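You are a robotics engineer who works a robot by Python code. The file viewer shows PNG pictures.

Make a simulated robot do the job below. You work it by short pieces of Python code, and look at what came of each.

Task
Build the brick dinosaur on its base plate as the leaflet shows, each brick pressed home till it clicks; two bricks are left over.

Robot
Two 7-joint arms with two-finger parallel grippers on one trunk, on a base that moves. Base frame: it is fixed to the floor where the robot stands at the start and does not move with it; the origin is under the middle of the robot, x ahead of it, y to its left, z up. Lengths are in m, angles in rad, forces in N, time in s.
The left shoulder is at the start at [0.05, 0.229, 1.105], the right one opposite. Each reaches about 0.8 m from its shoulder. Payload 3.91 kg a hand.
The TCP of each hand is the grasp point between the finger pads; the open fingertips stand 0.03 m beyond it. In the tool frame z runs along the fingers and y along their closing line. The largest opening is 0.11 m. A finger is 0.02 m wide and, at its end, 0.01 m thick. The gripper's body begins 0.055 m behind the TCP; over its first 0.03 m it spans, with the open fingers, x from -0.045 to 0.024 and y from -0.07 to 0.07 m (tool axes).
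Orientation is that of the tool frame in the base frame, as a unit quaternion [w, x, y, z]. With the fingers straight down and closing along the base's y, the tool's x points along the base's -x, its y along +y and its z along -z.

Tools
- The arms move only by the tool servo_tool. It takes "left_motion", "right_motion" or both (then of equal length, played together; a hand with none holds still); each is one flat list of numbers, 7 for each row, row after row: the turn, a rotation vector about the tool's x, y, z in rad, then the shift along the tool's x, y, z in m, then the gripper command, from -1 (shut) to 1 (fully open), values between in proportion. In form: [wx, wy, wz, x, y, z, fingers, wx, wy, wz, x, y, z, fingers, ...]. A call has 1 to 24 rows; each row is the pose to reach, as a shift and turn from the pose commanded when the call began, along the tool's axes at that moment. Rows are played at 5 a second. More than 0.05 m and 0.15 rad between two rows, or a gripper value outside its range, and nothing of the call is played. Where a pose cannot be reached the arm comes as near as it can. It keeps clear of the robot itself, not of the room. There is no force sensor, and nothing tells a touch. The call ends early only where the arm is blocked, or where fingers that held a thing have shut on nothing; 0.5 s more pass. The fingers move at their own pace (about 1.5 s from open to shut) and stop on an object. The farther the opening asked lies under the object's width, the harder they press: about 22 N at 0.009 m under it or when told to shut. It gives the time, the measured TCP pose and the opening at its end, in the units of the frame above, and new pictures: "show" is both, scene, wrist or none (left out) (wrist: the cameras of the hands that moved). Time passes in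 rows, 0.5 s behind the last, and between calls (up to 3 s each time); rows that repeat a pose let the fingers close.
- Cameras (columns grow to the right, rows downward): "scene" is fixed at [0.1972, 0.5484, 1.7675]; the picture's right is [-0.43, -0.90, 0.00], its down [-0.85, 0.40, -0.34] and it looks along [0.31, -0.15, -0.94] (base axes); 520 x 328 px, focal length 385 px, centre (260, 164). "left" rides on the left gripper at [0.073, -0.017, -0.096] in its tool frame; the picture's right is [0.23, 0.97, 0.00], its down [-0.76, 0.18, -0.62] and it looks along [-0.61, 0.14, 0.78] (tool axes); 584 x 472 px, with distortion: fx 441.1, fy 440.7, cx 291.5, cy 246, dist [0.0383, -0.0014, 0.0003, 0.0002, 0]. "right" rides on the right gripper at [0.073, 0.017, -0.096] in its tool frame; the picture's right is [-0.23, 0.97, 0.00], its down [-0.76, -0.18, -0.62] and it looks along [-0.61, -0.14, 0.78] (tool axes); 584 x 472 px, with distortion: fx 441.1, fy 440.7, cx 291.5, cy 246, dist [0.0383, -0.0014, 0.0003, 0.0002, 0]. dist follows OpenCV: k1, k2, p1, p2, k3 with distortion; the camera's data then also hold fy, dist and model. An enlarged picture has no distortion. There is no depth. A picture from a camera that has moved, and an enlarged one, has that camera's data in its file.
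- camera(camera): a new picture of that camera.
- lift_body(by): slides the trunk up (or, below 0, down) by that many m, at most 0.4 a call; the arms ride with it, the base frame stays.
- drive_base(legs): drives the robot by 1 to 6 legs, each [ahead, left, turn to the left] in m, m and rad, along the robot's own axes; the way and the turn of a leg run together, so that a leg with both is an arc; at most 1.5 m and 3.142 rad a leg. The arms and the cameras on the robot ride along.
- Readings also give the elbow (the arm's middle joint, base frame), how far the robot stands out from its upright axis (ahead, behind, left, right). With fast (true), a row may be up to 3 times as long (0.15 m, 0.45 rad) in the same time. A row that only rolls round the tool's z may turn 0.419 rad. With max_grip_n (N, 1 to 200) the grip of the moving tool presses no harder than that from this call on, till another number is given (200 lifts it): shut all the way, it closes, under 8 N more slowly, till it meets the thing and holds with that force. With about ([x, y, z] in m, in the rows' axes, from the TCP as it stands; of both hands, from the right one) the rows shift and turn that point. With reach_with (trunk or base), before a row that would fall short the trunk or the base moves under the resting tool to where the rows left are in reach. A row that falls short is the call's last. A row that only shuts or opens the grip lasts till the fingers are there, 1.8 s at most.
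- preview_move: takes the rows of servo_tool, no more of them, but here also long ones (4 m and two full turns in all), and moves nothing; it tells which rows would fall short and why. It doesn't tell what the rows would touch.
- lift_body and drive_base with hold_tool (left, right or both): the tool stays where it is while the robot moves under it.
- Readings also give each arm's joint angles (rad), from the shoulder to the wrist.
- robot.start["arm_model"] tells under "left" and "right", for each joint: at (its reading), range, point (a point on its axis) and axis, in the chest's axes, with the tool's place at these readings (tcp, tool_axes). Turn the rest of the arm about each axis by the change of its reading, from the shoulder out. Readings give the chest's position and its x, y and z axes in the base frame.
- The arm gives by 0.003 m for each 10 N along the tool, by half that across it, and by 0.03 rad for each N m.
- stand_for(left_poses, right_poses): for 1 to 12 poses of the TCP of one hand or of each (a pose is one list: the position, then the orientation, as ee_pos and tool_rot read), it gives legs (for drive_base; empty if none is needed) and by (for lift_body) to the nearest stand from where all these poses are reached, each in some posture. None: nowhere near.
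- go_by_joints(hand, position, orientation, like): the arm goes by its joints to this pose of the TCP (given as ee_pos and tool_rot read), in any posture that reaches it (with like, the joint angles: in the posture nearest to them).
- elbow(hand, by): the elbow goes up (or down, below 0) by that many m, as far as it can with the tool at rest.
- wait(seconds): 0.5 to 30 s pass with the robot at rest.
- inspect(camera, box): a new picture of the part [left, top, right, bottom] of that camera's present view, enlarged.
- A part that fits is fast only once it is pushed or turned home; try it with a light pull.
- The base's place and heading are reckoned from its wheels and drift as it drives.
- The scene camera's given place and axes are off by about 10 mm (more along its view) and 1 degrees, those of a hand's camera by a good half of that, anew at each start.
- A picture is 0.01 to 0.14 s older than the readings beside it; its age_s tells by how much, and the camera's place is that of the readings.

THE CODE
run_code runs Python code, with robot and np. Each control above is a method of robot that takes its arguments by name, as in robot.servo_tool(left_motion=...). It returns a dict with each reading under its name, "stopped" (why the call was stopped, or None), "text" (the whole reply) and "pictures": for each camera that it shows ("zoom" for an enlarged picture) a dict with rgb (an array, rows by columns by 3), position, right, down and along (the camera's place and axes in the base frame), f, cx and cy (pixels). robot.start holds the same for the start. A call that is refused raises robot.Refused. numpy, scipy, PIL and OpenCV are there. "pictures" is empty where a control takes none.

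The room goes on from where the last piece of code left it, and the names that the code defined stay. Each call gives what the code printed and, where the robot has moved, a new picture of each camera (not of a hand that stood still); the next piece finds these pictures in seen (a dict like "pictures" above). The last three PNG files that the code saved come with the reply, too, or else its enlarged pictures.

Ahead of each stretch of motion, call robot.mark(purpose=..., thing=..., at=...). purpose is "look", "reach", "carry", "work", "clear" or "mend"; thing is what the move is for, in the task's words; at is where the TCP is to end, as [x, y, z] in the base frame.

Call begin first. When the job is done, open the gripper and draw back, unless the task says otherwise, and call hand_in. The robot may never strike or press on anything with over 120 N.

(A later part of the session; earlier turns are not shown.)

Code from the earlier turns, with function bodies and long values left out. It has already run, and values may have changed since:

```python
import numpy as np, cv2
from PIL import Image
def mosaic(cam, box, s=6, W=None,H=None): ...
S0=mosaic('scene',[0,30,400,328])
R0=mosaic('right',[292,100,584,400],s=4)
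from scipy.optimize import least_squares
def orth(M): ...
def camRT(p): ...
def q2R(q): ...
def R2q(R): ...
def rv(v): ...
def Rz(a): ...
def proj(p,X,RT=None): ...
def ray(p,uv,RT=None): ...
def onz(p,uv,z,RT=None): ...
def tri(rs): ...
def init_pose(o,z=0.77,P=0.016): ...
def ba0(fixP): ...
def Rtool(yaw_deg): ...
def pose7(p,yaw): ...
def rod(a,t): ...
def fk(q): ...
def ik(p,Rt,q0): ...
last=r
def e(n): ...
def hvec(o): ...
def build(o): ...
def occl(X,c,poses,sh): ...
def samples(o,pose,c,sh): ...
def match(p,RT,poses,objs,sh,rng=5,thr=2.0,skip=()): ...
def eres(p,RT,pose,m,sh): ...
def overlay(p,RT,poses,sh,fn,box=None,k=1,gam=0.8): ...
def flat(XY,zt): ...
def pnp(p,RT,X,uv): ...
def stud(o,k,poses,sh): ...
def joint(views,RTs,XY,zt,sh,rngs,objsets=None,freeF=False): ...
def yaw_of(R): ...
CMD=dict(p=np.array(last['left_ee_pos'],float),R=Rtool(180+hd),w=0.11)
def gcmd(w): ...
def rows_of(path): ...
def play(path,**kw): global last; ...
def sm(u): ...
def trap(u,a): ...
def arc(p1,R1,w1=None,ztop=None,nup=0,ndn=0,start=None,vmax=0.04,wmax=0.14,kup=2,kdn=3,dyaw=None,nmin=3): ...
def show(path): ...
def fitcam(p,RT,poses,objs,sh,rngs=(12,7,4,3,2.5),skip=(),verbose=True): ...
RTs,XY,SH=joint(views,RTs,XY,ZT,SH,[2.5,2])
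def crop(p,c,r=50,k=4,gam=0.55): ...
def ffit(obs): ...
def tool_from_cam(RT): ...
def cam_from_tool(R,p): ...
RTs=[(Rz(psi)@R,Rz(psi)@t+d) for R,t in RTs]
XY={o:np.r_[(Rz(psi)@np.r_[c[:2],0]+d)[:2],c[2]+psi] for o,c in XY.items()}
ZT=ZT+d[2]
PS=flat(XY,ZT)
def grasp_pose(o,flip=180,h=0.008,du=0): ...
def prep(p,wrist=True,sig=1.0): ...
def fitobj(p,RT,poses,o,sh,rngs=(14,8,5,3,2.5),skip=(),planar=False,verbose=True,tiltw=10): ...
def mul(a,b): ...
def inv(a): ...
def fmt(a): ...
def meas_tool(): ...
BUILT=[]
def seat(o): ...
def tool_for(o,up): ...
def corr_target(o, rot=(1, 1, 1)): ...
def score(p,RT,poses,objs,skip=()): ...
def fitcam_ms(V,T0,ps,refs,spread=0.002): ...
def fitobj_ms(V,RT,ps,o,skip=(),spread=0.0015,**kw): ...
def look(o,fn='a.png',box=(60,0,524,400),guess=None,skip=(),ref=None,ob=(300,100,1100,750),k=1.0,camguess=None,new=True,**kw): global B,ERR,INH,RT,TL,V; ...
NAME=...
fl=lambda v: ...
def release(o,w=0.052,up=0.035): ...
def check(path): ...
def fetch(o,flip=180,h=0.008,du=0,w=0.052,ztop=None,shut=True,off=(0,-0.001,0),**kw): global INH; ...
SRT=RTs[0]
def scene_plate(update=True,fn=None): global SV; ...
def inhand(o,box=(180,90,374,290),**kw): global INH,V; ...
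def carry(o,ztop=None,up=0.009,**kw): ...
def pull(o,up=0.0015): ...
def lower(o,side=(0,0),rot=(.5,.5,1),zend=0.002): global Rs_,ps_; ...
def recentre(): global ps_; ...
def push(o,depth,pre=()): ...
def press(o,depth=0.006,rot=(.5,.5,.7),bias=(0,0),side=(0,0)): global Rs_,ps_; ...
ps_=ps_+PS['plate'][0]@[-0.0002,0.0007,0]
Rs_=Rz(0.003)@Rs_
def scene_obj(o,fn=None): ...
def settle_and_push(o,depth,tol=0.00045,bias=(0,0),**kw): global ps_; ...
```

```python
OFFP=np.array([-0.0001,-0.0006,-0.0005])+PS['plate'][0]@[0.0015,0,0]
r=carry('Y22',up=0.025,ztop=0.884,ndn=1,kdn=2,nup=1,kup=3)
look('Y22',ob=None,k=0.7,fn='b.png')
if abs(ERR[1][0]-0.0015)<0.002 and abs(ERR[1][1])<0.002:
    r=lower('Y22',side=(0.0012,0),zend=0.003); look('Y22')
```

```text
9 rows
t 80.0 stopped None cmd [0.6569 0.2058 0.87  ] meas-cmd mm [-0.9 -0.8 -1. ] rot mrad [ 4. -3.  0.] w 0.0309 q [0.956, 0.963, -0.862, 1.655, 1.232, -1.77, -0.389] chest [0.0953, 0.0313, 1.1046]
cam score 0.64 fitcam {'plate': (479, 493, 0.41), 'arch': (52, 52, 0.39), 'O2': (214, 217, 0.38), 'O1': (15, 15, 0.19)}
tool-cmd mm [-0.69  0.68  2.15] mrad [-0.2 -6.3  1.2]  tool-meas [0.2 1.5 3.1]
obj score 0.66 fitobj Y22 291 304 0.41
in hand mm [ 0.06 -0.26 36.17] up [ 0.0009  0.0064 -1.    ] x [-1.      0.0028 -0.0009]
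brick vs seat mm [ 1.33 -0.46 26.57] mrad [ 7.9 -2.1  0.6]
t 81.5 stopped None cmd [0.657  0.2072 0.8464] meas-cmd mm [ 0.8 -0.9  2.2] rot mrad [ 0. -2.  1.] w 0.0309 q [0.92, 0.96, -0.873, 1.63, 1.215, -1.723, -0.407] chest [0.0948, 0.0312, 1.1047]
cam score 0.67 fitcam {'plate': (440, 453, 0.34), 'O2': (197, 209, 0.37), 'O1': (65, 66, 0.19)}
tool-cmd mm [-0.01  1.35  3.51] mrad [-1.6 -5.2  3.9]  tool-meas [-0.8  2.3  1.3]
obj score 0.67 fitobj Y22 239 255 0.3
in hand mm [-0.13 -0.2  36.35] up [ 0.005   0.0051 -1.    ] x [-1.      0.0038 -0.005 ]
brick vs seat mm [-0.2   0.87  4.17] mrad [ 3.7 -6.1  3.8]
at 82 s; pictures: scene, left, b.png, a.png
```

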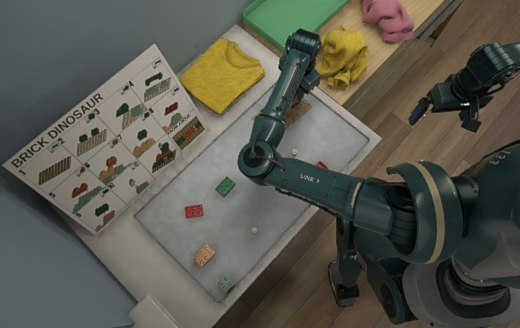

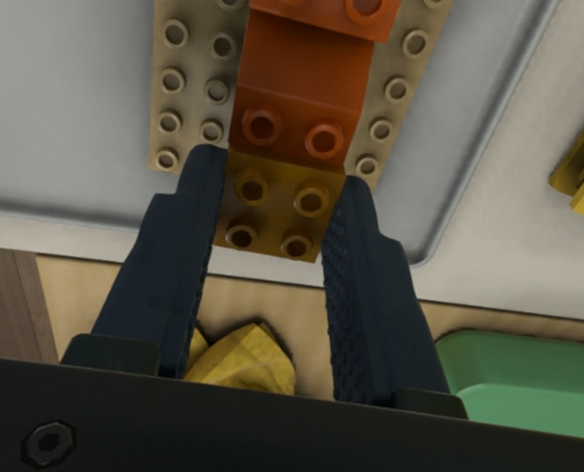

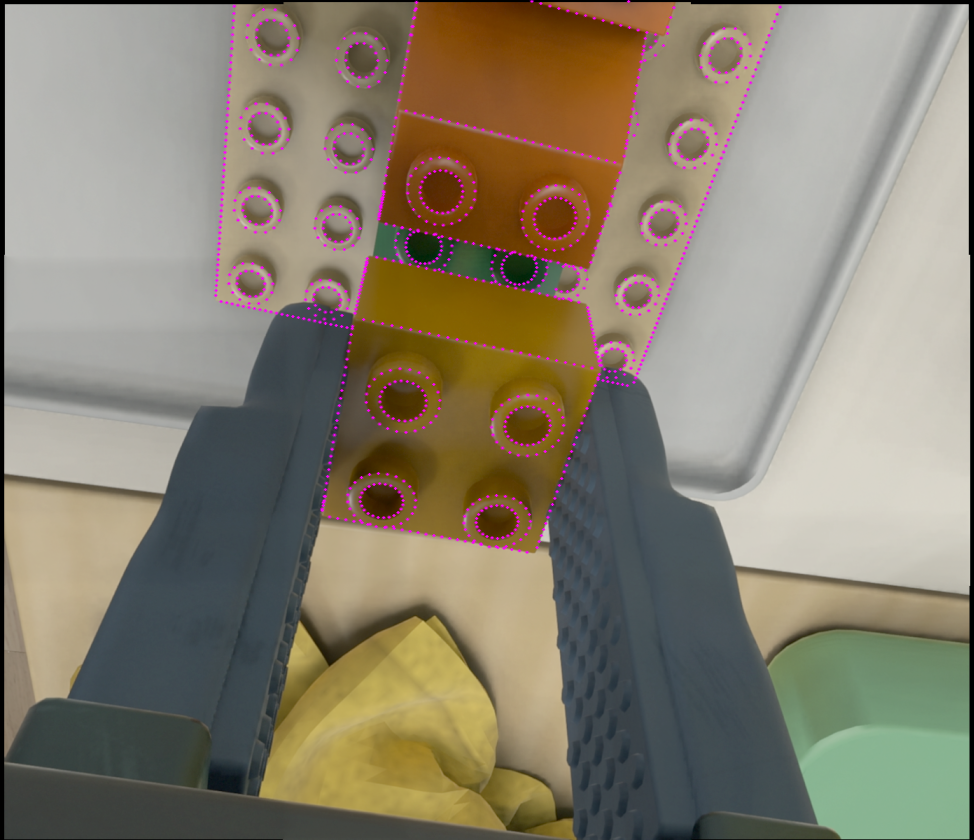

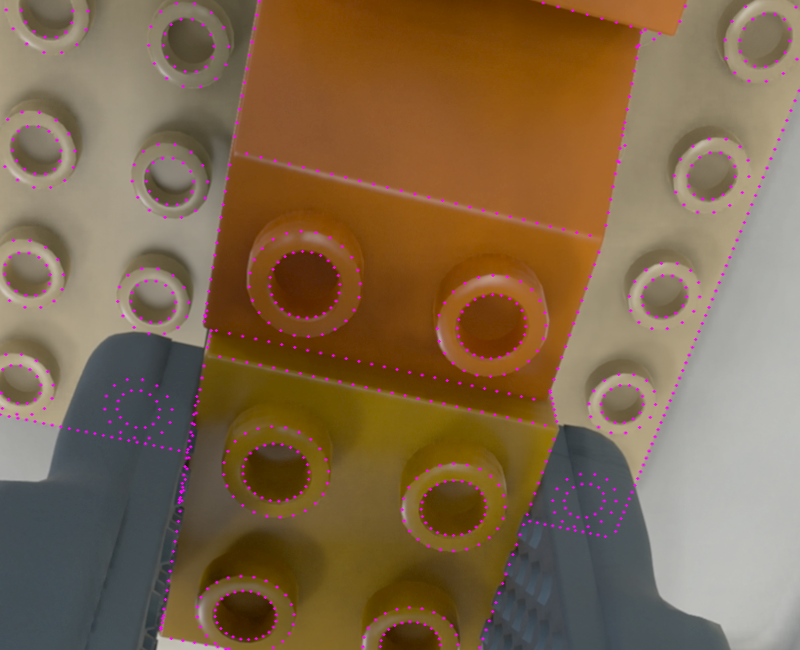

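```python
r=settle_and_push('Y22',0.008); look('Y22')
if abs(ERR[1][2])<0.0008: r=pull('Y22',0.003); look('Y22')
```

```text
t 83.1 stopped None cmd [0.6563 0.2068 0.8354] meas-cmd mm [ 0.5 -1.2 12.7] rot mrad [-3. -6. -0.] w 0.031 q [0.915, 0.96, -0.869, 1.627, 1.211, -1.714, -0.412] chest [0.0933, 0.0304, 1.1047]
cam score 0.67 fitcam {'plate': (434, 447, 0.33), 'O2': (205, 210, 0.3), 'O1': (65, 67, 0.22)}
tool-cmd mm [ 0.78  1.77 13.88] mrad [-5.3 -9.4  3.6]  tool-meas [0.3 3.  1.2]
obj score 0.68 fitobj Y22 245 257 0.33
in hand mm [ 0.08 -0.45 35.9 ] up [-0.0018  0.0251 -0.9997] x [-1.      0.0009  0.0018]
brick vs seat mm [-0.19  0.81  4.  ] mrad [-13.5  -4.1   0.4]
at 83 s; pictures: scene, a.png
```

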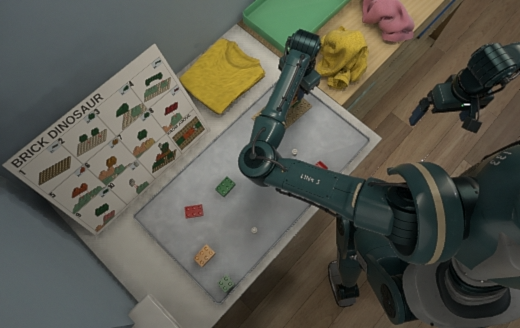

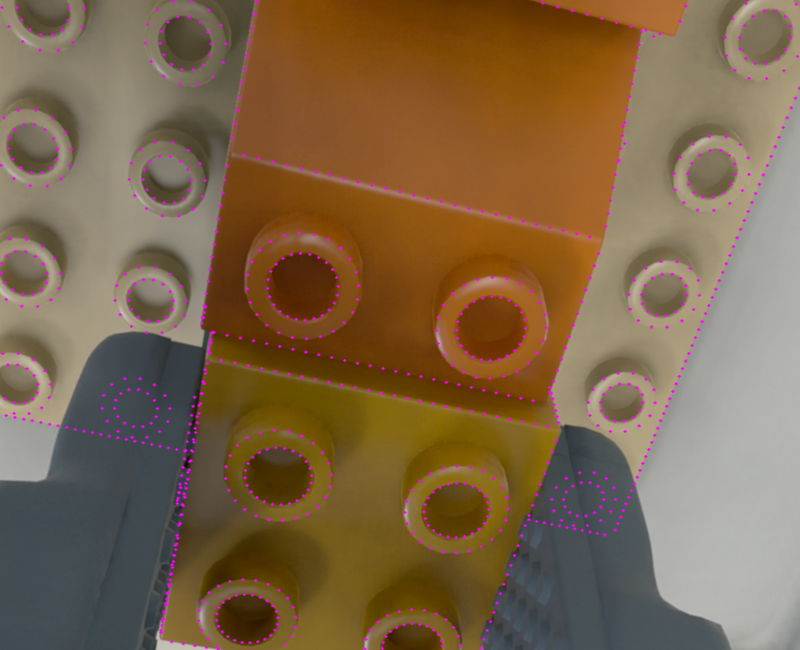

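```python
robot.mark(purpose='mend',thing=NAME['Y22']+', centre it on the studs',at=fl(ps_+[0,0,.006]))
ps_=ps_+PS['plate'][0]@[0.0002,-0.0003,0]
r=play([(ps_+[0,0,0.0],Rs_,0.0),(ps_+[0,0,0.006],Rs_,0.0)]); look('Y22')
```

```text
t 83.9 stopped None cmd [0.6561 0.2065 0.8494] meas-cmd mm [ 1.2 -1.1 -2.1] rot mrad [ 1.  0. -0.] w 0.031 q [0.916, 0.96, -0.869, 1.637, 1.215, -1.724, -0.401] chest [0.095, 0.0315, 1.1047]
cam score 0.66 fitcam {'plate': (436, 450, 0.37), 'O2': (206, 210, 0.29), 'O1': (67, 68, 0.23)}
tool-cmd mm [ 0.49  1.47 -1.75] mrad [-2.  -3.9  1.1]  tool-meas [-0.7  2.6  0.4]
obj score 0.68 fitobj Y22 238 252 0.3
in hand mm [ 0.17 -0.46 35.79] up [-0.0046  0.0251 -0.9997] x [-1.      0.001   0.0046]
brick vs seat mm [-0.06 -0.01  2.47] mrad [-17.6   3.6  -1.8]
at 84 s; pictures: scene, a.png
```

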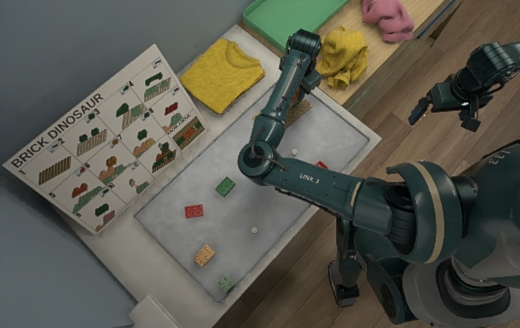

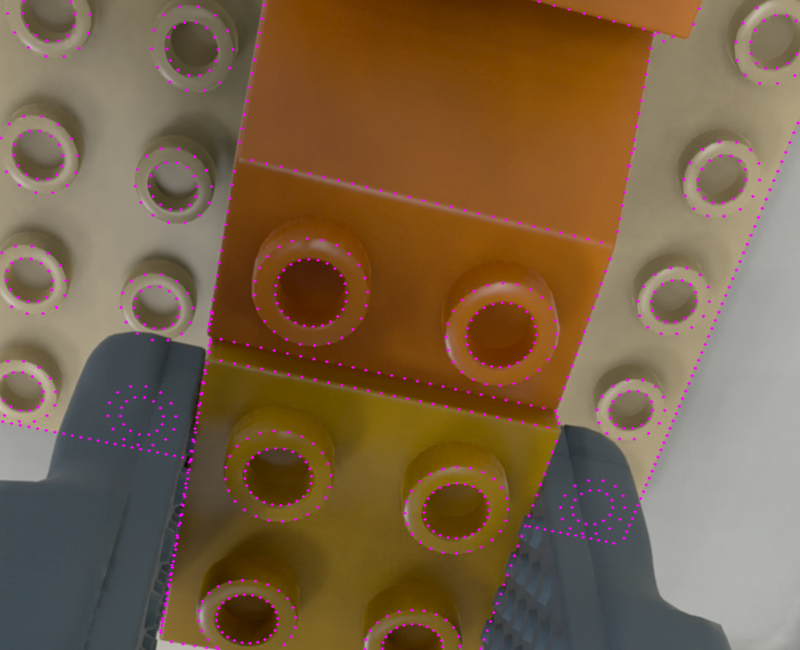

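```python
r=push('Y22',0.008); look('Y22')
if abs(ERR[1][2])<0.0008: r=pull('Y22',0.003); look('Y22')
```

```text
t 85.0 stopped None cmd [0.6561 0.2065 0.8354] meas-cmd mm [ 0.4 -1.6  9.3] rot mrad [ -4. -11.   2.] w 0.0309 q [0.902, 0.96, -0.869, 1.635, 1.204, -1.705, -0.403] chest [0.0941, 0.0314, 1.1042]
cam score 0.67 fitcam {'plate': (424, 440, 0.35), 'O2': (209, 211, 0.32), 'O1': (72, 75, 0.25)}
tool-cmd mm [0.14 1.51 9.71] mrad [ -4.1 -11.8   1.8]  tool-meas [-0.2  3.1  0.4]
obj score 0.68 fitobj Y22 228 246 0.29
in hand mm [ 0.08 -0.33 35.76] up [-0.0041  0.0137 -0.9999] x [-1.      0.0019  0.0041]
brick vs seat mm [ 0.04  0.05 -0.03] mrad [ 0.6 -1.5 -0.2]
t 85.7 stopped None cmd [0.6561 0.2065 0.8464] meas-cmd mm [ 0.9 -0.8 -0.9] rot mrad [-1. -0.  1.] w 0.0309 q [0.911, 0.958, -0.869, 1.635, 1.211, -1.719, -0.403] chest [0.0951, 0.0309, 1.1049]
cam score 0.69 fitcam {'plate': (424, 440, 0.34), 'O2': (206, 210, 0.34), 'O1': (71, 74, 0.24)}
tool-cmd mm [ 0.13  1.52 -1.33] mrad [ -5.  -10.8   1.8]  tool-meas [-0.8  2.3 -0.4]
obj score 0.67 fitobj Y22 231 247 0.29
in hand mm [ 0.1  -0.27 35.71] up [-0.0038  0.0107 -0.9999] x [-1.      0.0021  0.0038]
brick vs seat mm [ 0.02  0.05 -0.02] mrad [ 2.3 -2.3  0. ]
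at 86 s; pictures: scene, a.png
```

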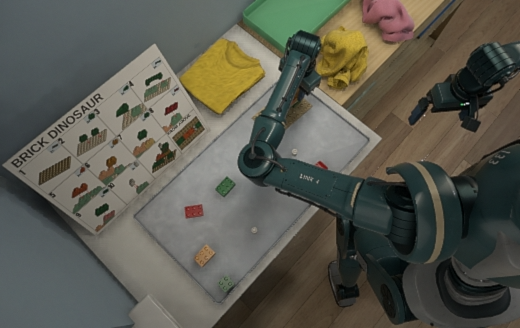

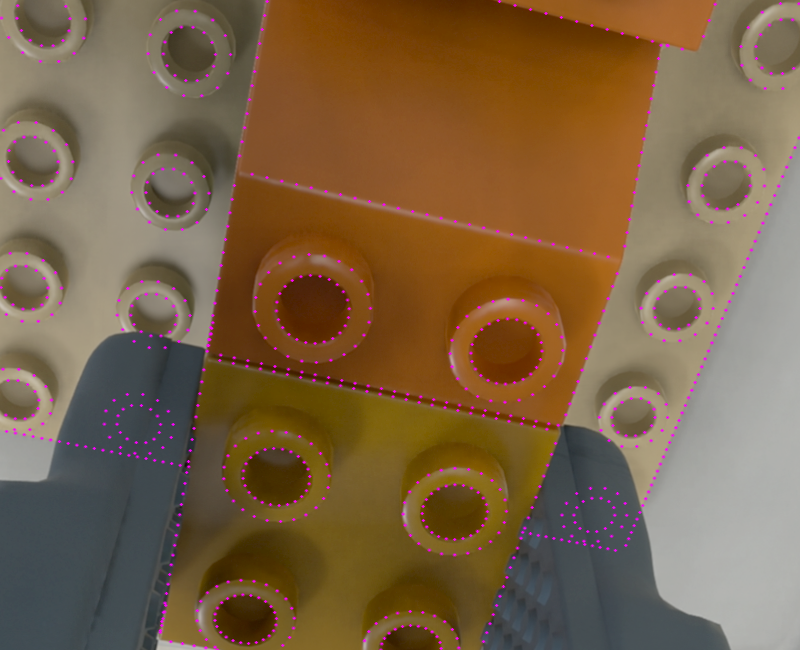

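```python
k=2400/2218
def plane(p,RT,a,b):
    t,d1=ray(p,a,RT); _,d2=ray(p,b,RT); n=np.cross(d1,d2); return n/np.linalg.norm(n),t
n,t=plane(S0,SRT,np.array([2000,672])*k,np.array([1300,1442])*k)
for uv in ((300,452),(500,340),(700,228)):
    c,d=ray(R0,uv,RTs[2]); X=c+d*((t-c)@n)/(d@n); print(X,(X[2]-ZT)*1000)
a=onz(S0,np.array([1300,1442])*k,ZT+.004,SRT); b=onz(S0,np.array([1500,1228])*k,ZT+.004,SRT)
print((a-PS['G3'][1])@PS['G3'][0],(b-PS['G3'][1])@PS['G3'][0])
im=S0['rgb'][1380:1700,1220:1540].copy(); im=cv2.resize(im,None,fx=2.5,fy=2.5,interpolation=cv2.INTER_CUBIC)
p,R=grasp_pose('G3',180,0.008)
for sg in (-1,1):
    X=np.array([p+R@[x,sg*y,.03] for x,y in ((-.01,.022),(.01,.022),(.01,.032),(-.01,.032))]); cv2.polylines(im,[((proj(S0,X,SRT)-[1220,1380])*2.5).astype(np.int32)],True,(255,0,255),1)
im2=R0['rgb'][200:700,100:800]; Image.fromarray(np.hstack([im,cv2.resize(im2,(1120,800))])).save('a.png')
```

```text
[0.4425 0.0865 0.7683] 3.6830307799116113
[0.4233 0.1327 0.7666] 1.9528525048285728
[0.4057 0.1753 0.765 ] 0.35843484696229666
[ 0.0063 -0.0255  0.004 ] [ 0.1376 -0.0129  0.004 ]
at 86 s; pictures: a.png
```

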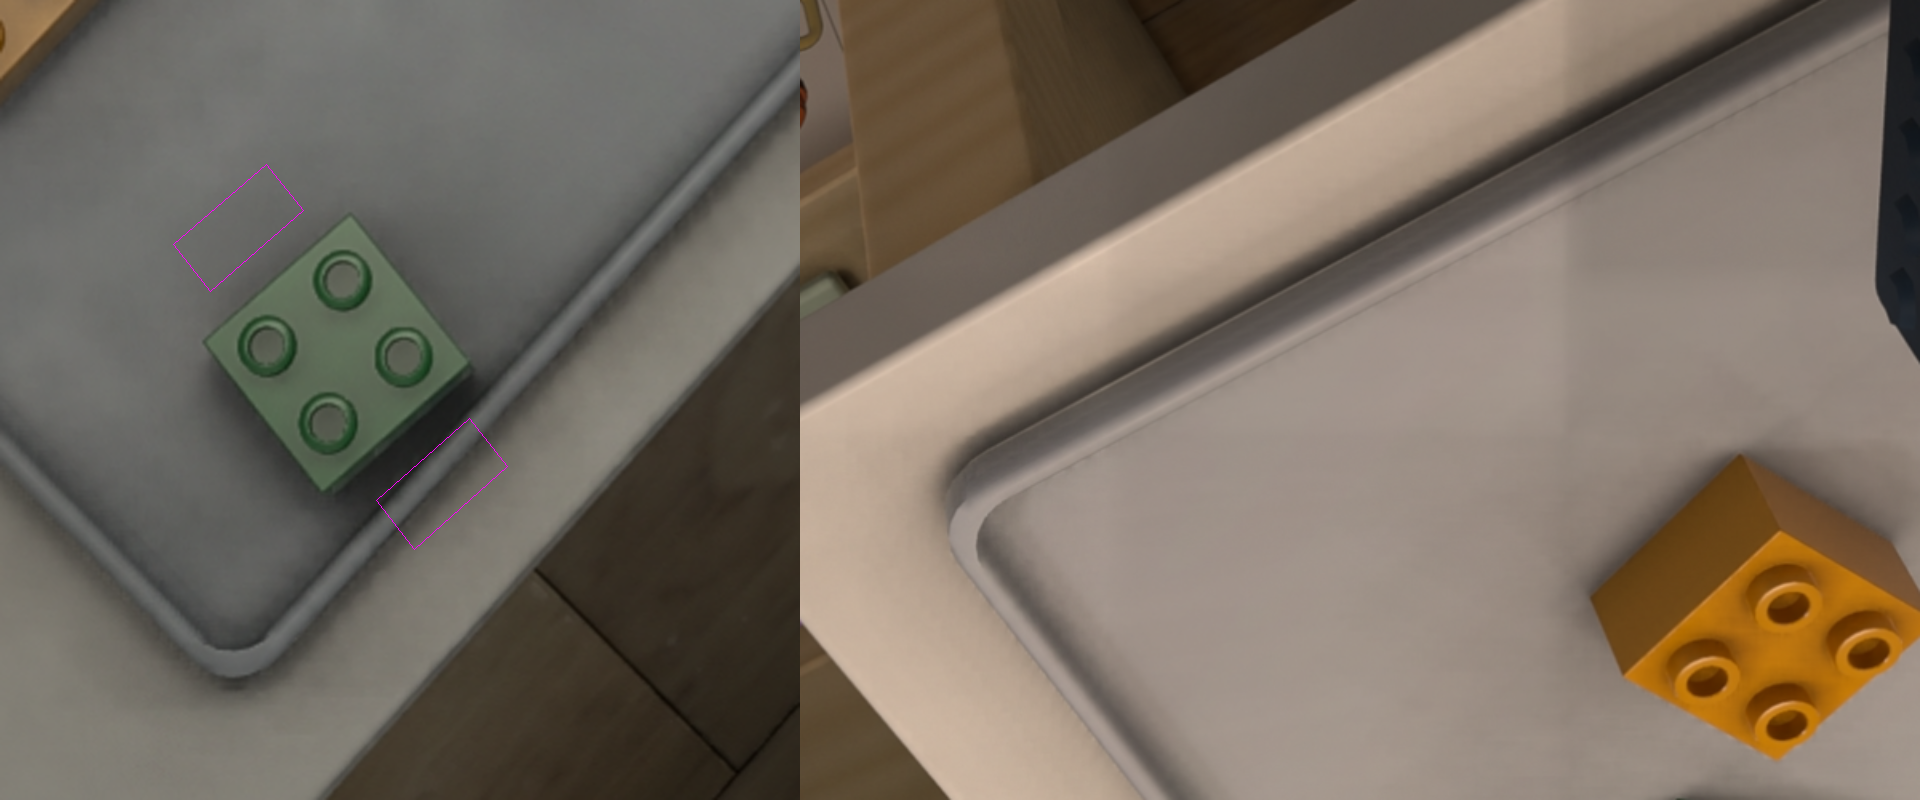

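```python
XY['G3'][2]+=np.pi/2; PS['G3']=flat(XY,ZT)['G3']
ps_=ps_+[0,0,0.001]
r=release('Y22',w=0.048)
r=fetch('G3',flip=180,h=0.006,w=0.048,off=(0,-0.0007,0),ztop=CMD['p'][2]+0.004,kdn=4,vmax=0.042)
inhand('G3'); scene_plate(fn='s.png'); print(last['left_elbow'])
for o in BUILT[-1:]: scene_obj(o)
```

```text
t 87.4 stopped None cmd [0.6561 0.2065 0.8794] meas-cmd mm [-1.2 -0.2  0.3] rot mrad [-1. -0.  1.] w 0.0478 q [0.967, 0.962, -0.843, 1.651, 1.244, -1.798, -0.393] chest [0.0949, 0.0309, 1.1052]
19 rows
t 92.2 stopped None cmd [0.2604 0.5907 0.8006] meas-cmd mm [ 0.7 -0.6 -0.1] rot mrad [-4. -1. -4.] w 0.0306 q [0.913, 2.423, -2.025, 1.934, 1.897, -0.6, -0.183] chest [0.0967, 0.0316, 1.1065]
obj score 0.69 fitobj G3 249 251 0.34
in hand mm [-1.05 -0.14 36.51] up [-0.0009 -0.0014 -1.    ] x [-1.     -0.0006  0.0009]
plate moved mm [-0.73 -0.68  0.  ] mrad [0.  0.  2.8] score 0.86
[0.1128, 0.4983, 1.2336]
Y22 height over seat by scene camera mm 0.01 score 0.85
at 92 s; pictures: scene, left, h.png, s.png
```

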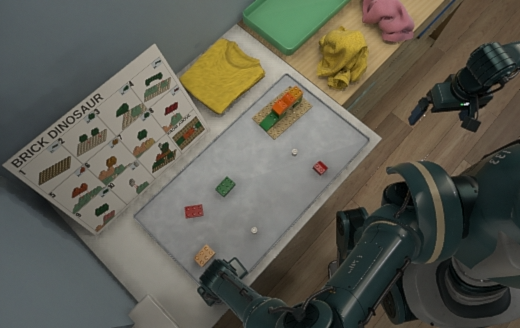

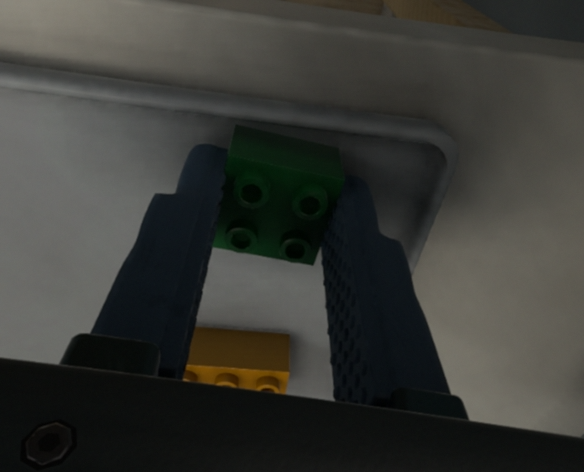

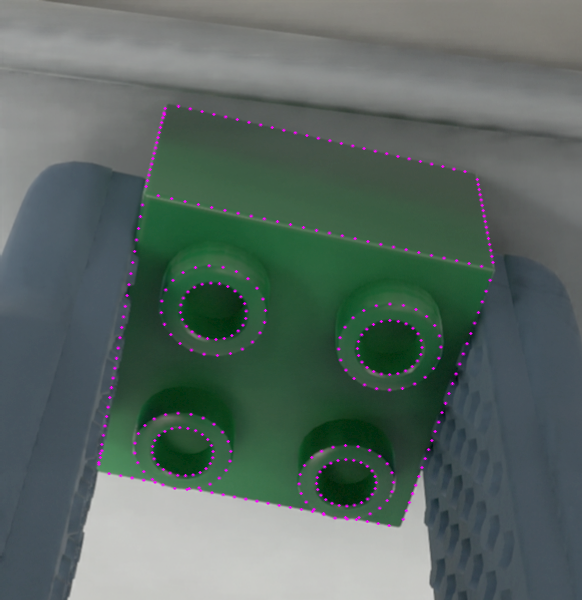

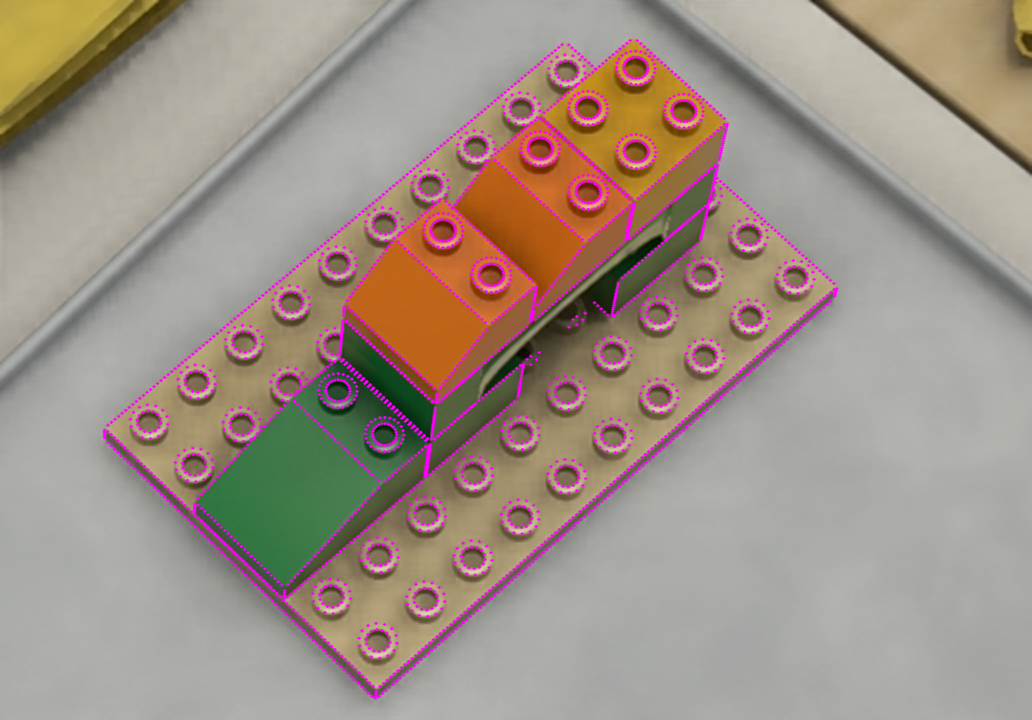

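```python
OFFP=np.array([-0.0002,-0.0010,-0.0008])
r=carry('G3',up=0.0075,ndn=3,kdn=2,nup=1,kup=4,vmax=0.04)
look('G3',ob=None,k=0.7)
```

```text
21 rows
t 96.8 stopped None cmd [0.6554 0.2075 0.8718] meas-cmd mm [ 0.2 -1.2 -0.6] rot mrad [-1.  3. -1.] w 0.0306 q [-0.941, 2.354, 0.466, 1.648, 2.046, -0.972, -0.454] chest [0.0948, 0.0313, 1.1049]
cam score 0.67 fitcam {'plate': (458, 474, 0.38), 'O2': (206, 210, 0.3), 'O1': (42, 42, 0.1), 'Y22': (36, 38, 0.21)}
tool-cmd mm [-0.85  1.44  1.43] mrad [-1.6 -0.9  0.5]  tool-meas [-1.   2.6  2. ]
obj score 0.63 fitobj G3 286 300 0.42
in hand mm [-0.89 -0.14 36.48] up [-0.0025 -0.0022 -1.    ] x [-1.     -0.0009  0.0025]
brick vs seat mm [-0.85 -0.84  8.16] mrad [ 1.1 -0.1  0.2]
at 97 s; pictures: scene, left, a.png
```

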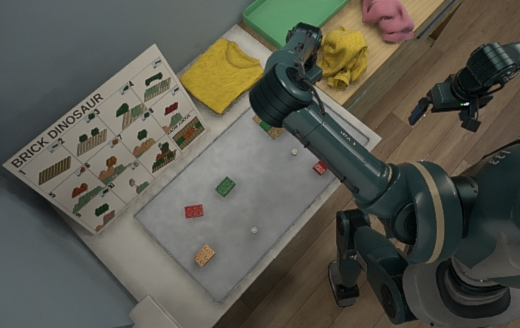

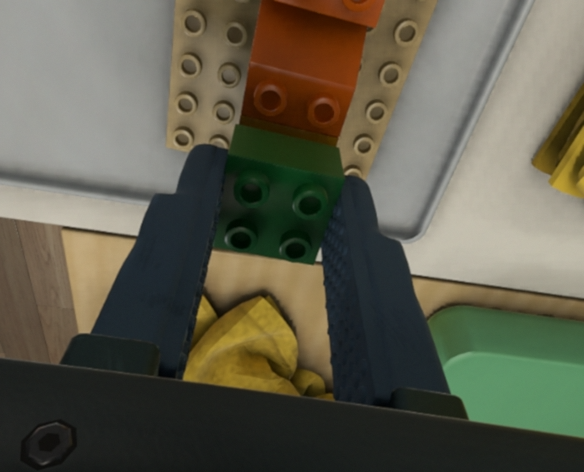

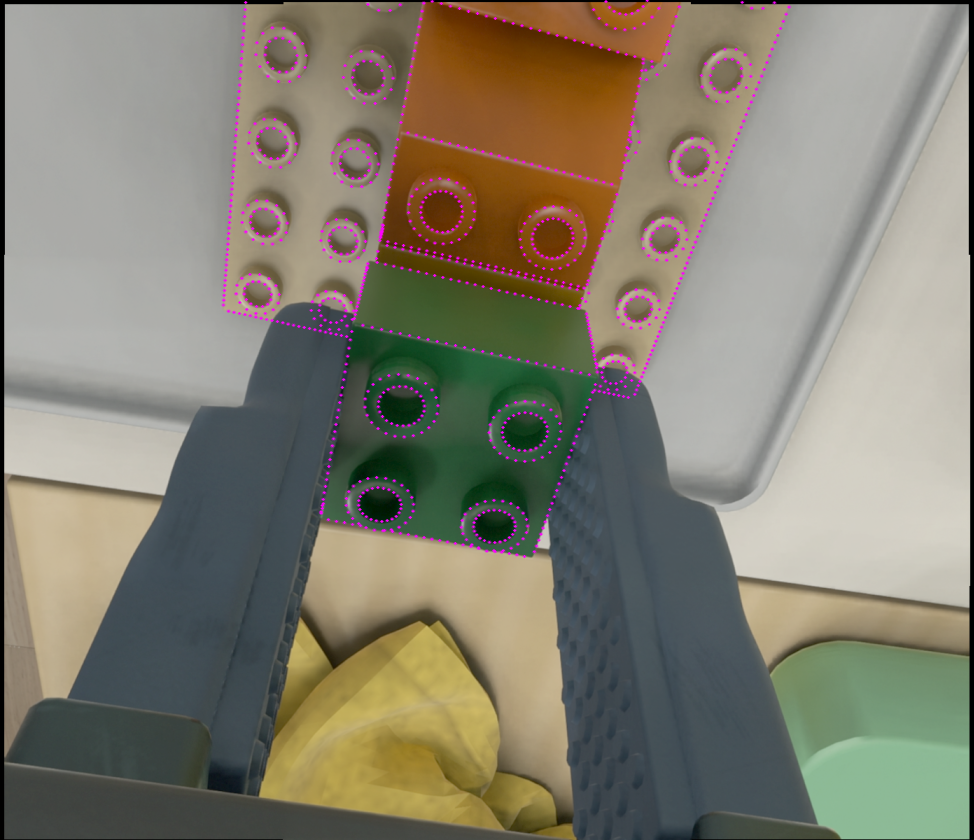

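```python
def align(o,z=0.0053,rot=(.5,.5,.7),gain=0.9,bias=(0,0)):
    global ps_,Rs_
    ps_,Rs_=corr_target(o,np.array(rot)); ps_=ps_+PS['plate'][0]@np.r_[(1-gain)*ERR[1][:2]+bias,0]; z0=ERR[1][2]
    return play([(ps_+[0,0,zz],Rs_,0.0) for zz in ((z0+2*z)/3,z)])
def finish(o,depth,bias=(0,0),tol=0.0008,**kw):
    global ps_
    ev=ERR[1][:2]-bias
    if np.abs(ev).max()>0.0008: print('too far off'); return
    ps_=ps_-PS['plate'][0]@np.r_[ev,0]*0.8
    if ERR[1][2]>0.0047: ps_[2]=CMD['p'][2]-ERR[1][2]
    r=push(o,depth,pre=(0.0048,0.003,0.0008)); look(o,**kw)
    if abs(ERR[1][2])<tol: r=pull(o,0.0025); look(o,**kw)
r=align('G3'); look('G3')
finish('G3',0.008)
```

```text
t 97.4 stopped None cmd [0.6564 0.207  0.869 ] meas-cmd mm [ 0.7 -1.  -0.8] rot mrad [-1.  2. -0.] w 0.0306 q [-0.951, 2.36, 0.468, 1.639, 2.047, -0.969, -0.456] chest [0.0948, 0.0313, 1.1049]
cam score 0.65 fitcam {'plate': (455, 470, 0.37), 'O2': (203, 208, 0.32), 'O1': (36, 36, 0.1), 'Y22': (39, 44, 0.23)}
tool-cmd mm [-0.5   1.36  1.21] mrad [-1.6 -0.9  1.5]  tool-meas [-1.2  2.3  2. ]
obj score 0.64 fitobj G3 287 300 0.39
in hand mm [-0.92 -0.12 36.55] up [-0.0032 -0.003  -1.    ] x [-1.     -0.      0.0032]
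brick vs seat mm [0.14 0.25 5.01] mrad [1.4 0.6 1.9]
t 98.8 stopped None cmd [0.6562 0.207  0.8559] meas-cmd mm [-0.1 -1.1  7.8] rot mrad [ 1.  1. -0.] w 0.0306 q [-0.969, 2.363, 0.469, 1.634, 2.042, -0.956, -0.454] chest [0.0927, 0.031, 1.1063]
cam score 0.64 fitcam {'plate': (437, 451, 0.4), 'O2': (202, 209, 0.32), 'O1': (47, 47, 0.09), 'Y22': (35, 35, 1.14)}
tool-cmd mm [-0.62  1.37  9.16] mrad [-0.7 -3.8 -0.1]  tool-meas [-0.5  2.5  1.4]
obj score 0.69 fitobj G3 291 300 0.28
in hand mm [-0.98 -0.12 36.58] up [-0.0022 -0.0024 -1.    ] x [-1.      0.0003  0.0021]
brick vs seat mm [ 0.04  0.05 -0.08] mrad [ 3.8 -0.6  0.7]
t 100.2 stopped None cmd [0.6562 0.207  0.8664] meas-cmd mm [ 1.3 -0.4 -0.6] rot mrad [-3.  2. -0.] w 0.0306 q [-0.958, 2.358, 0.471, 1.639, 2.042, -0.962, -0.454] chest [0.0935, 0.0313, 1.1043]
cam score 0.63 fitcam {'plate': (437, 450, 0.36), 'O2': (203, 209, 0.3), 'O1': (47, 47, 0.11), 'Y22': (36, 43, 1.2)}
tool-cmd mm [-0.64  1.38 -1.3 ] mrad [-0.6 -4.6  0.1]  tool-meas [-1.9  1.8 -0.7]
obj score 0.68 fitobj G3 288 300 0.29
in hand mm [-0.98 -0.14 36.57] up [-0.0023 -0.0007 -1.    ] x [-1.      0.0002  0.0023]
brick vs seat mm [ 0.03  0.05 -0.04] mrad [ 2.9 -0.5  0.8]
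at 100 s; pictures: scene, left, a.png
```

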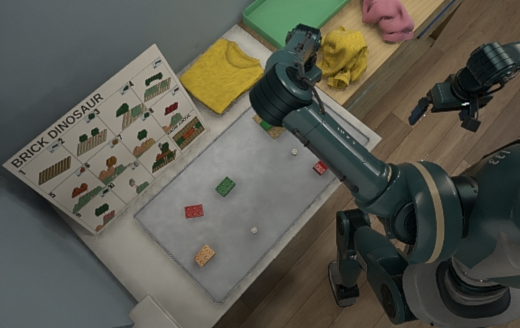

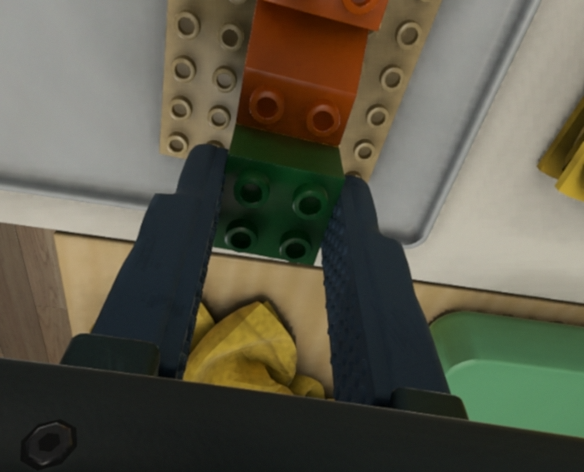

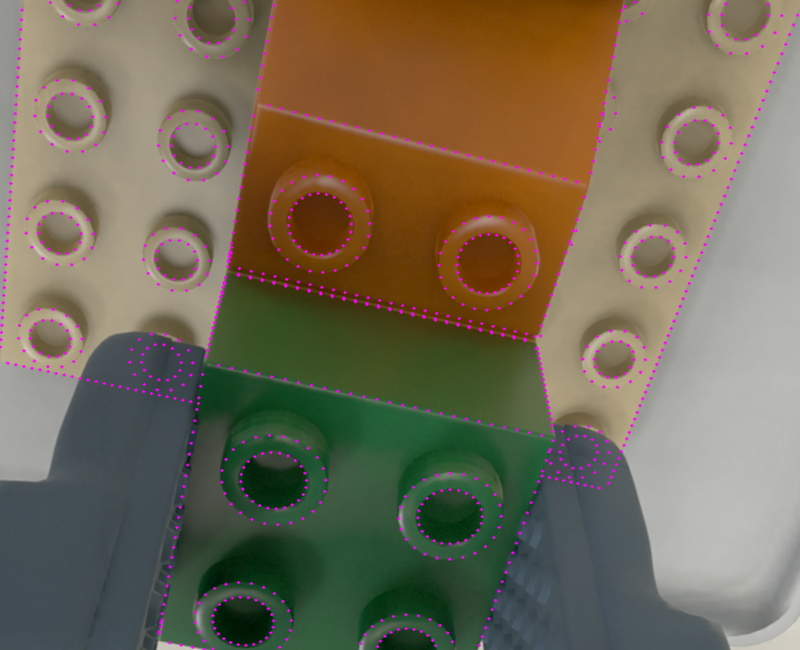

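```python
ps_=ps_+[0,0,0.0005]
r=release('G3',w=0.048)
r=fetch('RP',flip=180,h=0.0014,du=-0.008,w=0.048,off=(0,-0.0007,0),ztop=CMD['p'][2]+0.003,kdn=4,ndn=3)
inhand('RP',box=(170,100,364,320)); scene_plate(fn='s.png'); print(last['left_elbow'])
for o in BUILT[-1:]: scene_obj(o)
```

```text
t 101.8 stopped None cmd [0.6562 0.207  0.8994] meas-cmd mm [-0.2 -1.1 -0.7] rot mrad [-2.  4. -0.] w 0.0478 q [-0.88, 2.342, 0.48, 1.653, 2.065, -1.04, -0.463] chest [0.0935, 0.0313, 1.1043]
18 rows
t 106.6 stopped None cmd [0.4697 0.6054 0.796 ] meas-cmd mm [-0.1  0.4 -0.4] rot mrad [-2. -1.  4.] w 0.0309 q [0.578, 1.95, -1.454, 1.532, 2.059, -0.799, -2.1] chest [0.0944, 0.0318, 1.1067]
obj score 0.60 fitobj RP 329 356 0.35
in hand mm [-7.99 -0.12 31.96] up [-0.0016 -0.0012 -1.    ] x [-1.      0.0037  0.0016]
plate moved mm [ 0.46 -0.64  0.  ] mrad [0.  0.  3.4] score 0.86
[0.2615, 0.5295, 1.1888]
G3 height over seat by scene camera mm -0.07 score 0.86
at 107 s; pictures: scene, left, h.png, s.png
```

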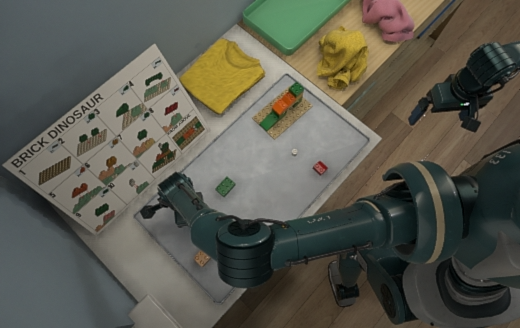

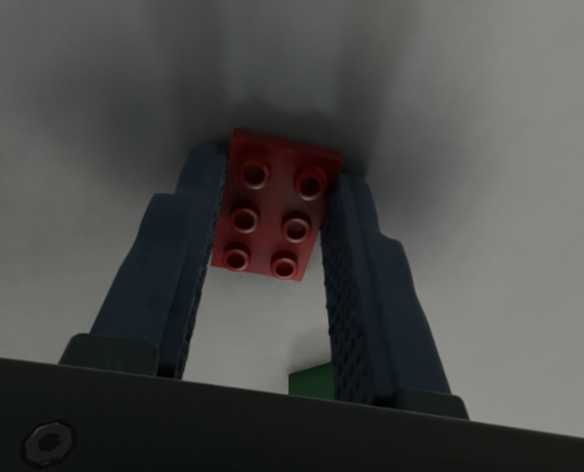

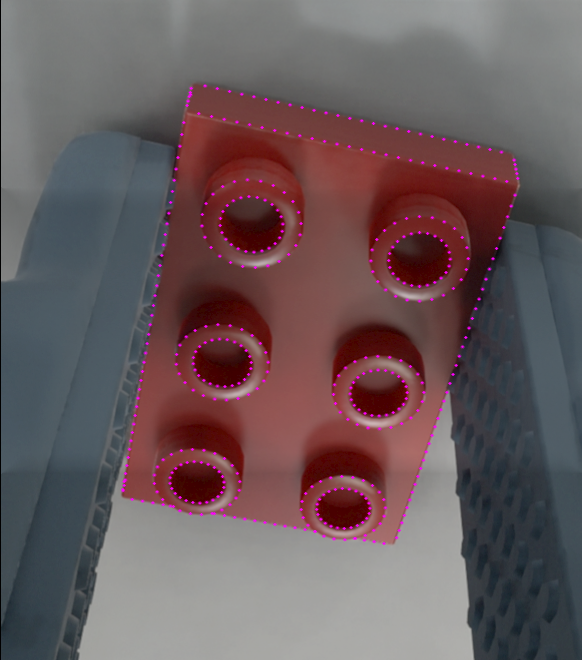

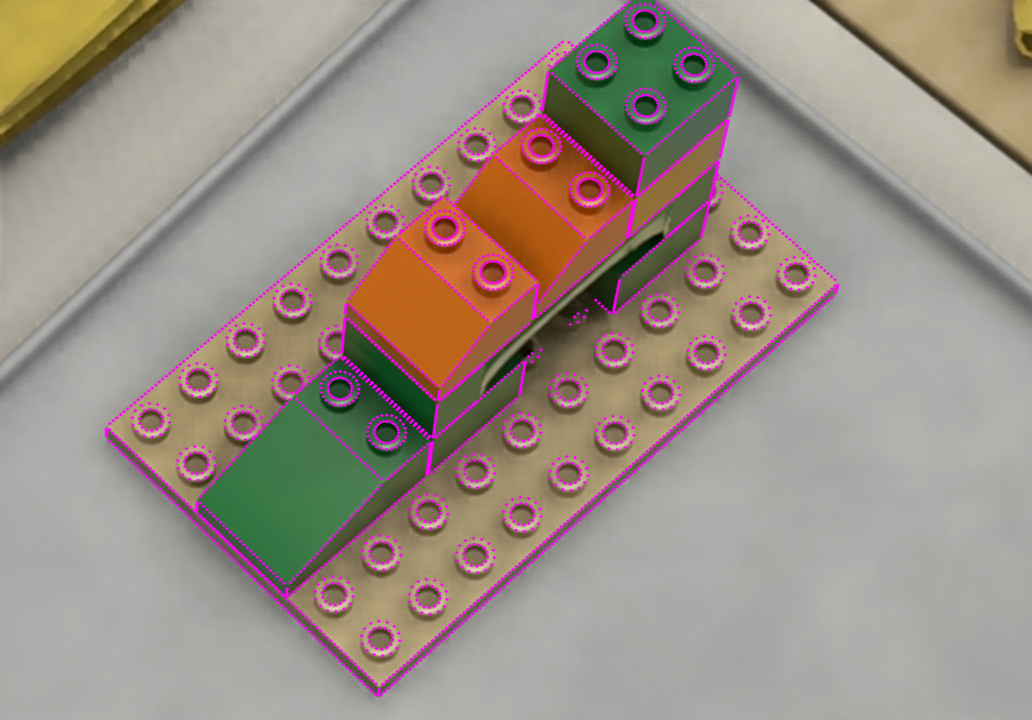

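```python
OFFP=np.array([0.0004,-0.0013,-0.0010])
r=carry('RP',up=0.0075,ndn=3,kdn=2,nup=1,kup=4,vmax=0.04)
look('RP',ob=None,k=0.7)
```

```text
18 rows
t 110.6 stopped None cmd [0.657  0.2056 0.8862] meas-cmd mm [ 0.1 -2.4 -0.1] rot mrad [ 4.  5. -6.] w 0.0309 q [-0.909, 2.363, 0.466, 1.644, 2.066, -1.0, -0.466] chest [0.0955, 0.0311, 1.1042]
cam score 0.62 fitcam {'plate': (523, 543, 0.46), 'O2': (194, 205, 0.37), 'O1': (8, 8, 0.22), 'Y22': (32, 32, 0.51), 'G3': (93, 105, 0.14)}
tool-cmd mm [-0.27  1.24  0.96] mrad [-0.3 -0.8 -2.1]  tool-meas [-0.4  3.6  1.1]
obj score 0.62 fitobj RP 390 399 0.45
in hand mm [-7.56 -0.22 31.57] up [-0.0051  0.0036 -1.    ] x [-1.      0.0023  0.0051]
brick vs seat mm [-0.32  0.01  7.85] mrad [-4.2  3.  -3.6]
at 111 s; pictures: scene, left, a.png
```

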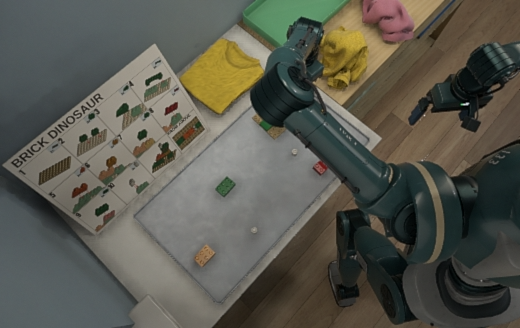

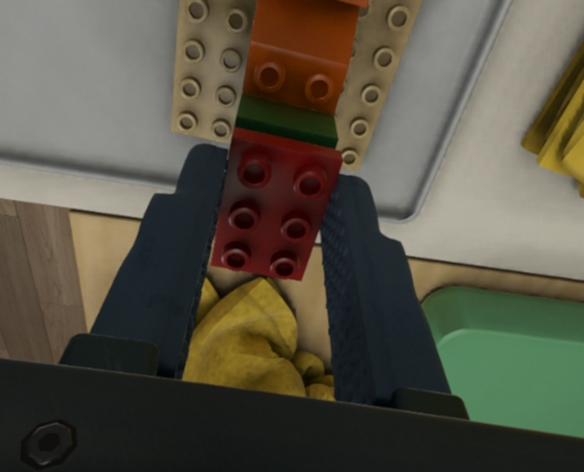

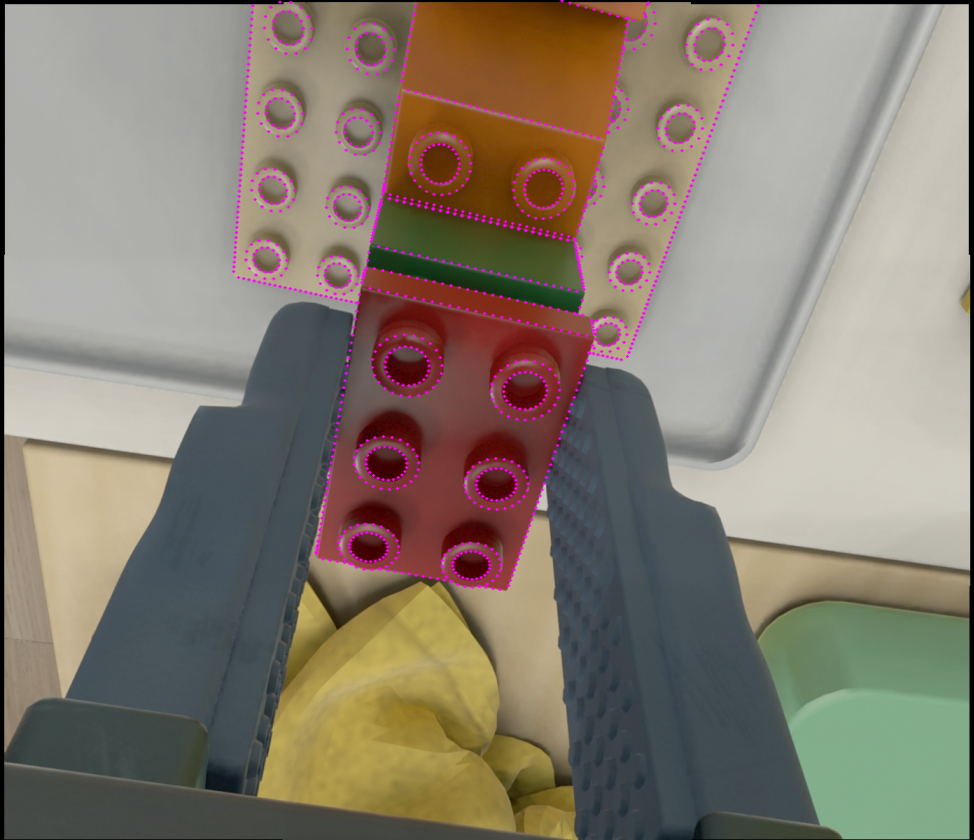

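```python
ps_,Rs_=corr_target('RP',np.array([.3,.3,.6])); ps_=ps_+PS['plate'][0]@[-0.00015,-0.0001,0]
r=push('RP',0.008,pre=(0.006,0.0048,0.003,0.0008)); look('RP')
if abs(ERR[1][2])<0.0008: r=pull('RP',0.0025); look('RP')
```

```text
t 112.3 stopped None cmd [0.6569 0.2054 0.8704] meas-cmd mm [ 0.4 -1.5  8.5] rot mrad [ 3. -2. -2.] w 0.0309 q [-0.93, 2.367, 0.466, 1.641, 2.056, -0.979, -0.452] chest [0.0931, 0.0311, 1.1049]
cam score 0.65 fitcam {'plate': (488, 506, 0.43), 'O2': (198, 208, 0.35), 'O1': (13, 13, 0.17), 'Y22': (35, 35, 0.74), 'G3': (92, 93, 0.2)}
tool-cmd mm [-0.5   1.39  9.38] mrad [ 1.1 -7.1  0.1]  tool-meas [-0.9  2.9  0.9]
obj score 0.63 fitobj RP 394 401 0.4
in hand mm [-7.66 -0.2  31.69] up [-0.0047  0.0034 -1.    ] x [-1.      0.0023  0.0047]
brick vs seat mm [-0.23 -0.02  0.3 ] mrad [3.8 0.9 0.9]
t 113.2 stopped None cmd [0.6569 0.2054 0.8809] meas-cmd mm [-0.7 -1.9  0.7] rot mrad [ 2.  1. -2.] w 0.0309 q [-0.918, 2.363, 0.464, 1.651, 2.056, -0.984, -0.449] chest [0.0956, 0.0312, 1.1058]
cam score 0.64 fitcam {'plate': (487, 507, 0.48), 'O2': (199, 208, 0.37), 'O1': (13, 13, 0.22), 'Y22': (35, 35, 0.72), 'G3': (88, 91, 0.2)}
tool-cmd mm [-0.53  1.41 -1.06] mrad [ 1.  -7.6  0.3]  tool-meas [ 0.1  3.3 -1.8]
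obj score 0.64 fitobj RP 397 401 0.4
in hand mm [-7.66 -0.2  31.67] up [-0.0046  0.0043 -1.    ] x [-1.      0.002   0.0046]
brick vs seat mm [-0.27 -0.03  0.39] mrad [3.3 0.6 0.7]
at 113 s; pictures: scene, left, a.png
```

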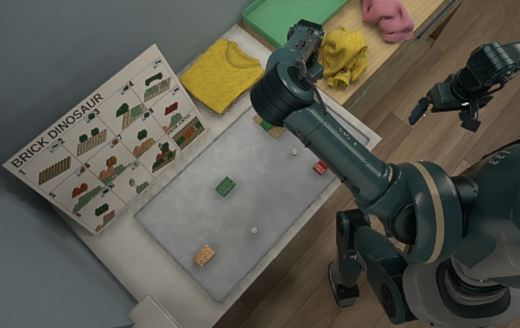

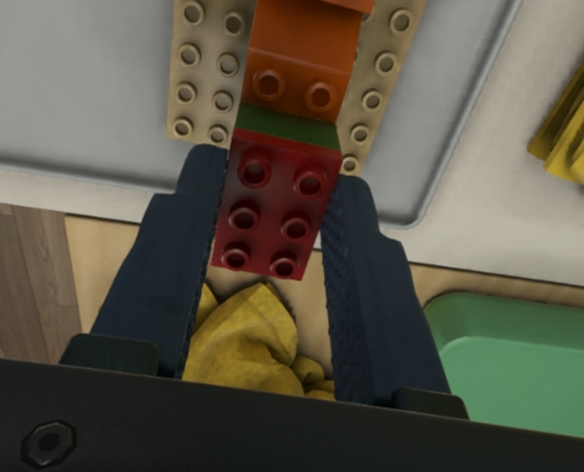

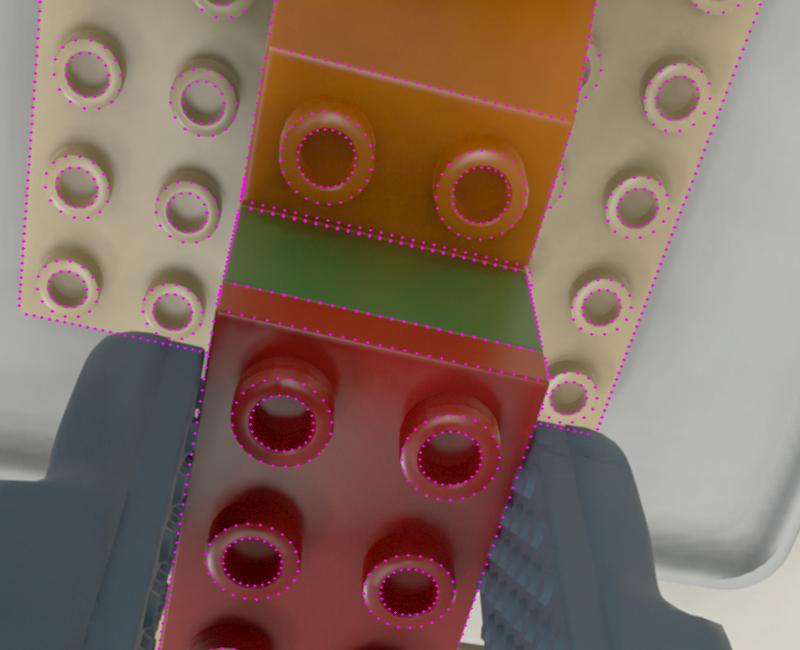

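```python
def scene_plate(update=True,fn=None):
    global SV
    SV=prep(mosaic('scene',[243,68,243+86,144]))
    ob=['plate']+BUILT; ps={n:PS[n] for n in ob}; rel={n:mul(inv(PS['plate']),PS[n]) for n in ob}; P0=PS['plate']; Pn=P0
    for rng in (8,5,3,2,2):
        m=match(SV,SRT,ps,ob,SH,rng=rng)
        if not m: print('hidden'); return
        mk=lambda x:(Rz(x[2])@Pn[0],Pn[1]+[x[0],x[1],0])
        s=least_squares(lambda x:np.concatenate([eres(SV,SRT,mul(mk(x),rel[n]),m[n],SH) for n in m]),np.zeros(3),loss='cauchy',f_scale=max(.4,rng/5),x_scale='jac')
        Pn=mk(s.x); ps={n:mul(Pn,rel[n]) for n in ob}
    sco=score(SV,SRT,ps,ob); print('plate moved',fmt((Pn[0]@P0[0].T,Pn[1]-P0[1])),'score %.2f'%sco)
    if fn: overlay(SV,SRT,ps,SH,fn,k=1.6)
    if update and sco>0.6: PS.update(ps)
ps_=ps_+[0,0,0.0005]
r=release('RP',w=0.048)
r=fetch('G23',flip=180,h=0.006,du=-0.001,w=0.048,off=(0,-0.0007,0),ztop=CMD['p'][2]+0.002,kdn=4,ndn=2)
inhand('G23',box=(180,70,374,310)); scene_plate(fn='s.png'); print(last['left_elbow'])
for o in BUILT[-1:]: scene_obj(o)
```

```text
t 114.7 stopped None cmd [0.6569 0.2054 0.9139] meas-cmd mm [-0.4 -0.9 -0.1] rot mrad [ 1. -1. -2.] w 0.048 q [-0.843, 2.349, 0.478, 1.656, 2.08, -1.063, -0.461] chest [0.0955, 0.0312, 1.106]
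14 rows
t 118.3 stopped None cmd [0.4938 0.4955 0.8006] meas-cmd mm [-0.6 -1.9  0.6] rot mrad [ 1. -6. -0.] w 0.0308 q [0.318, 1.974, -1.126, 1.859, 1.82, -0.745, -0.925] chest [0.0955, 0.0312, 1.1062]
obj score 0.64 fitobj G23 365 378 0.35
in hand mm [-0.6  -0.26 36.51] up [-0.0032  0.0069 -1.    ] x [-1.      0.0005  0.0032]
plate moved mm [-1.11 -1.13  0.  ] mrad [0.  0.  2.9] score 0.86
[0.2819, 0.5166, 1.2054]
RP height over seat by scene camera mm 0.00 score 0.84
at 118 s; pictures: scene, left, h.png, s.png
```

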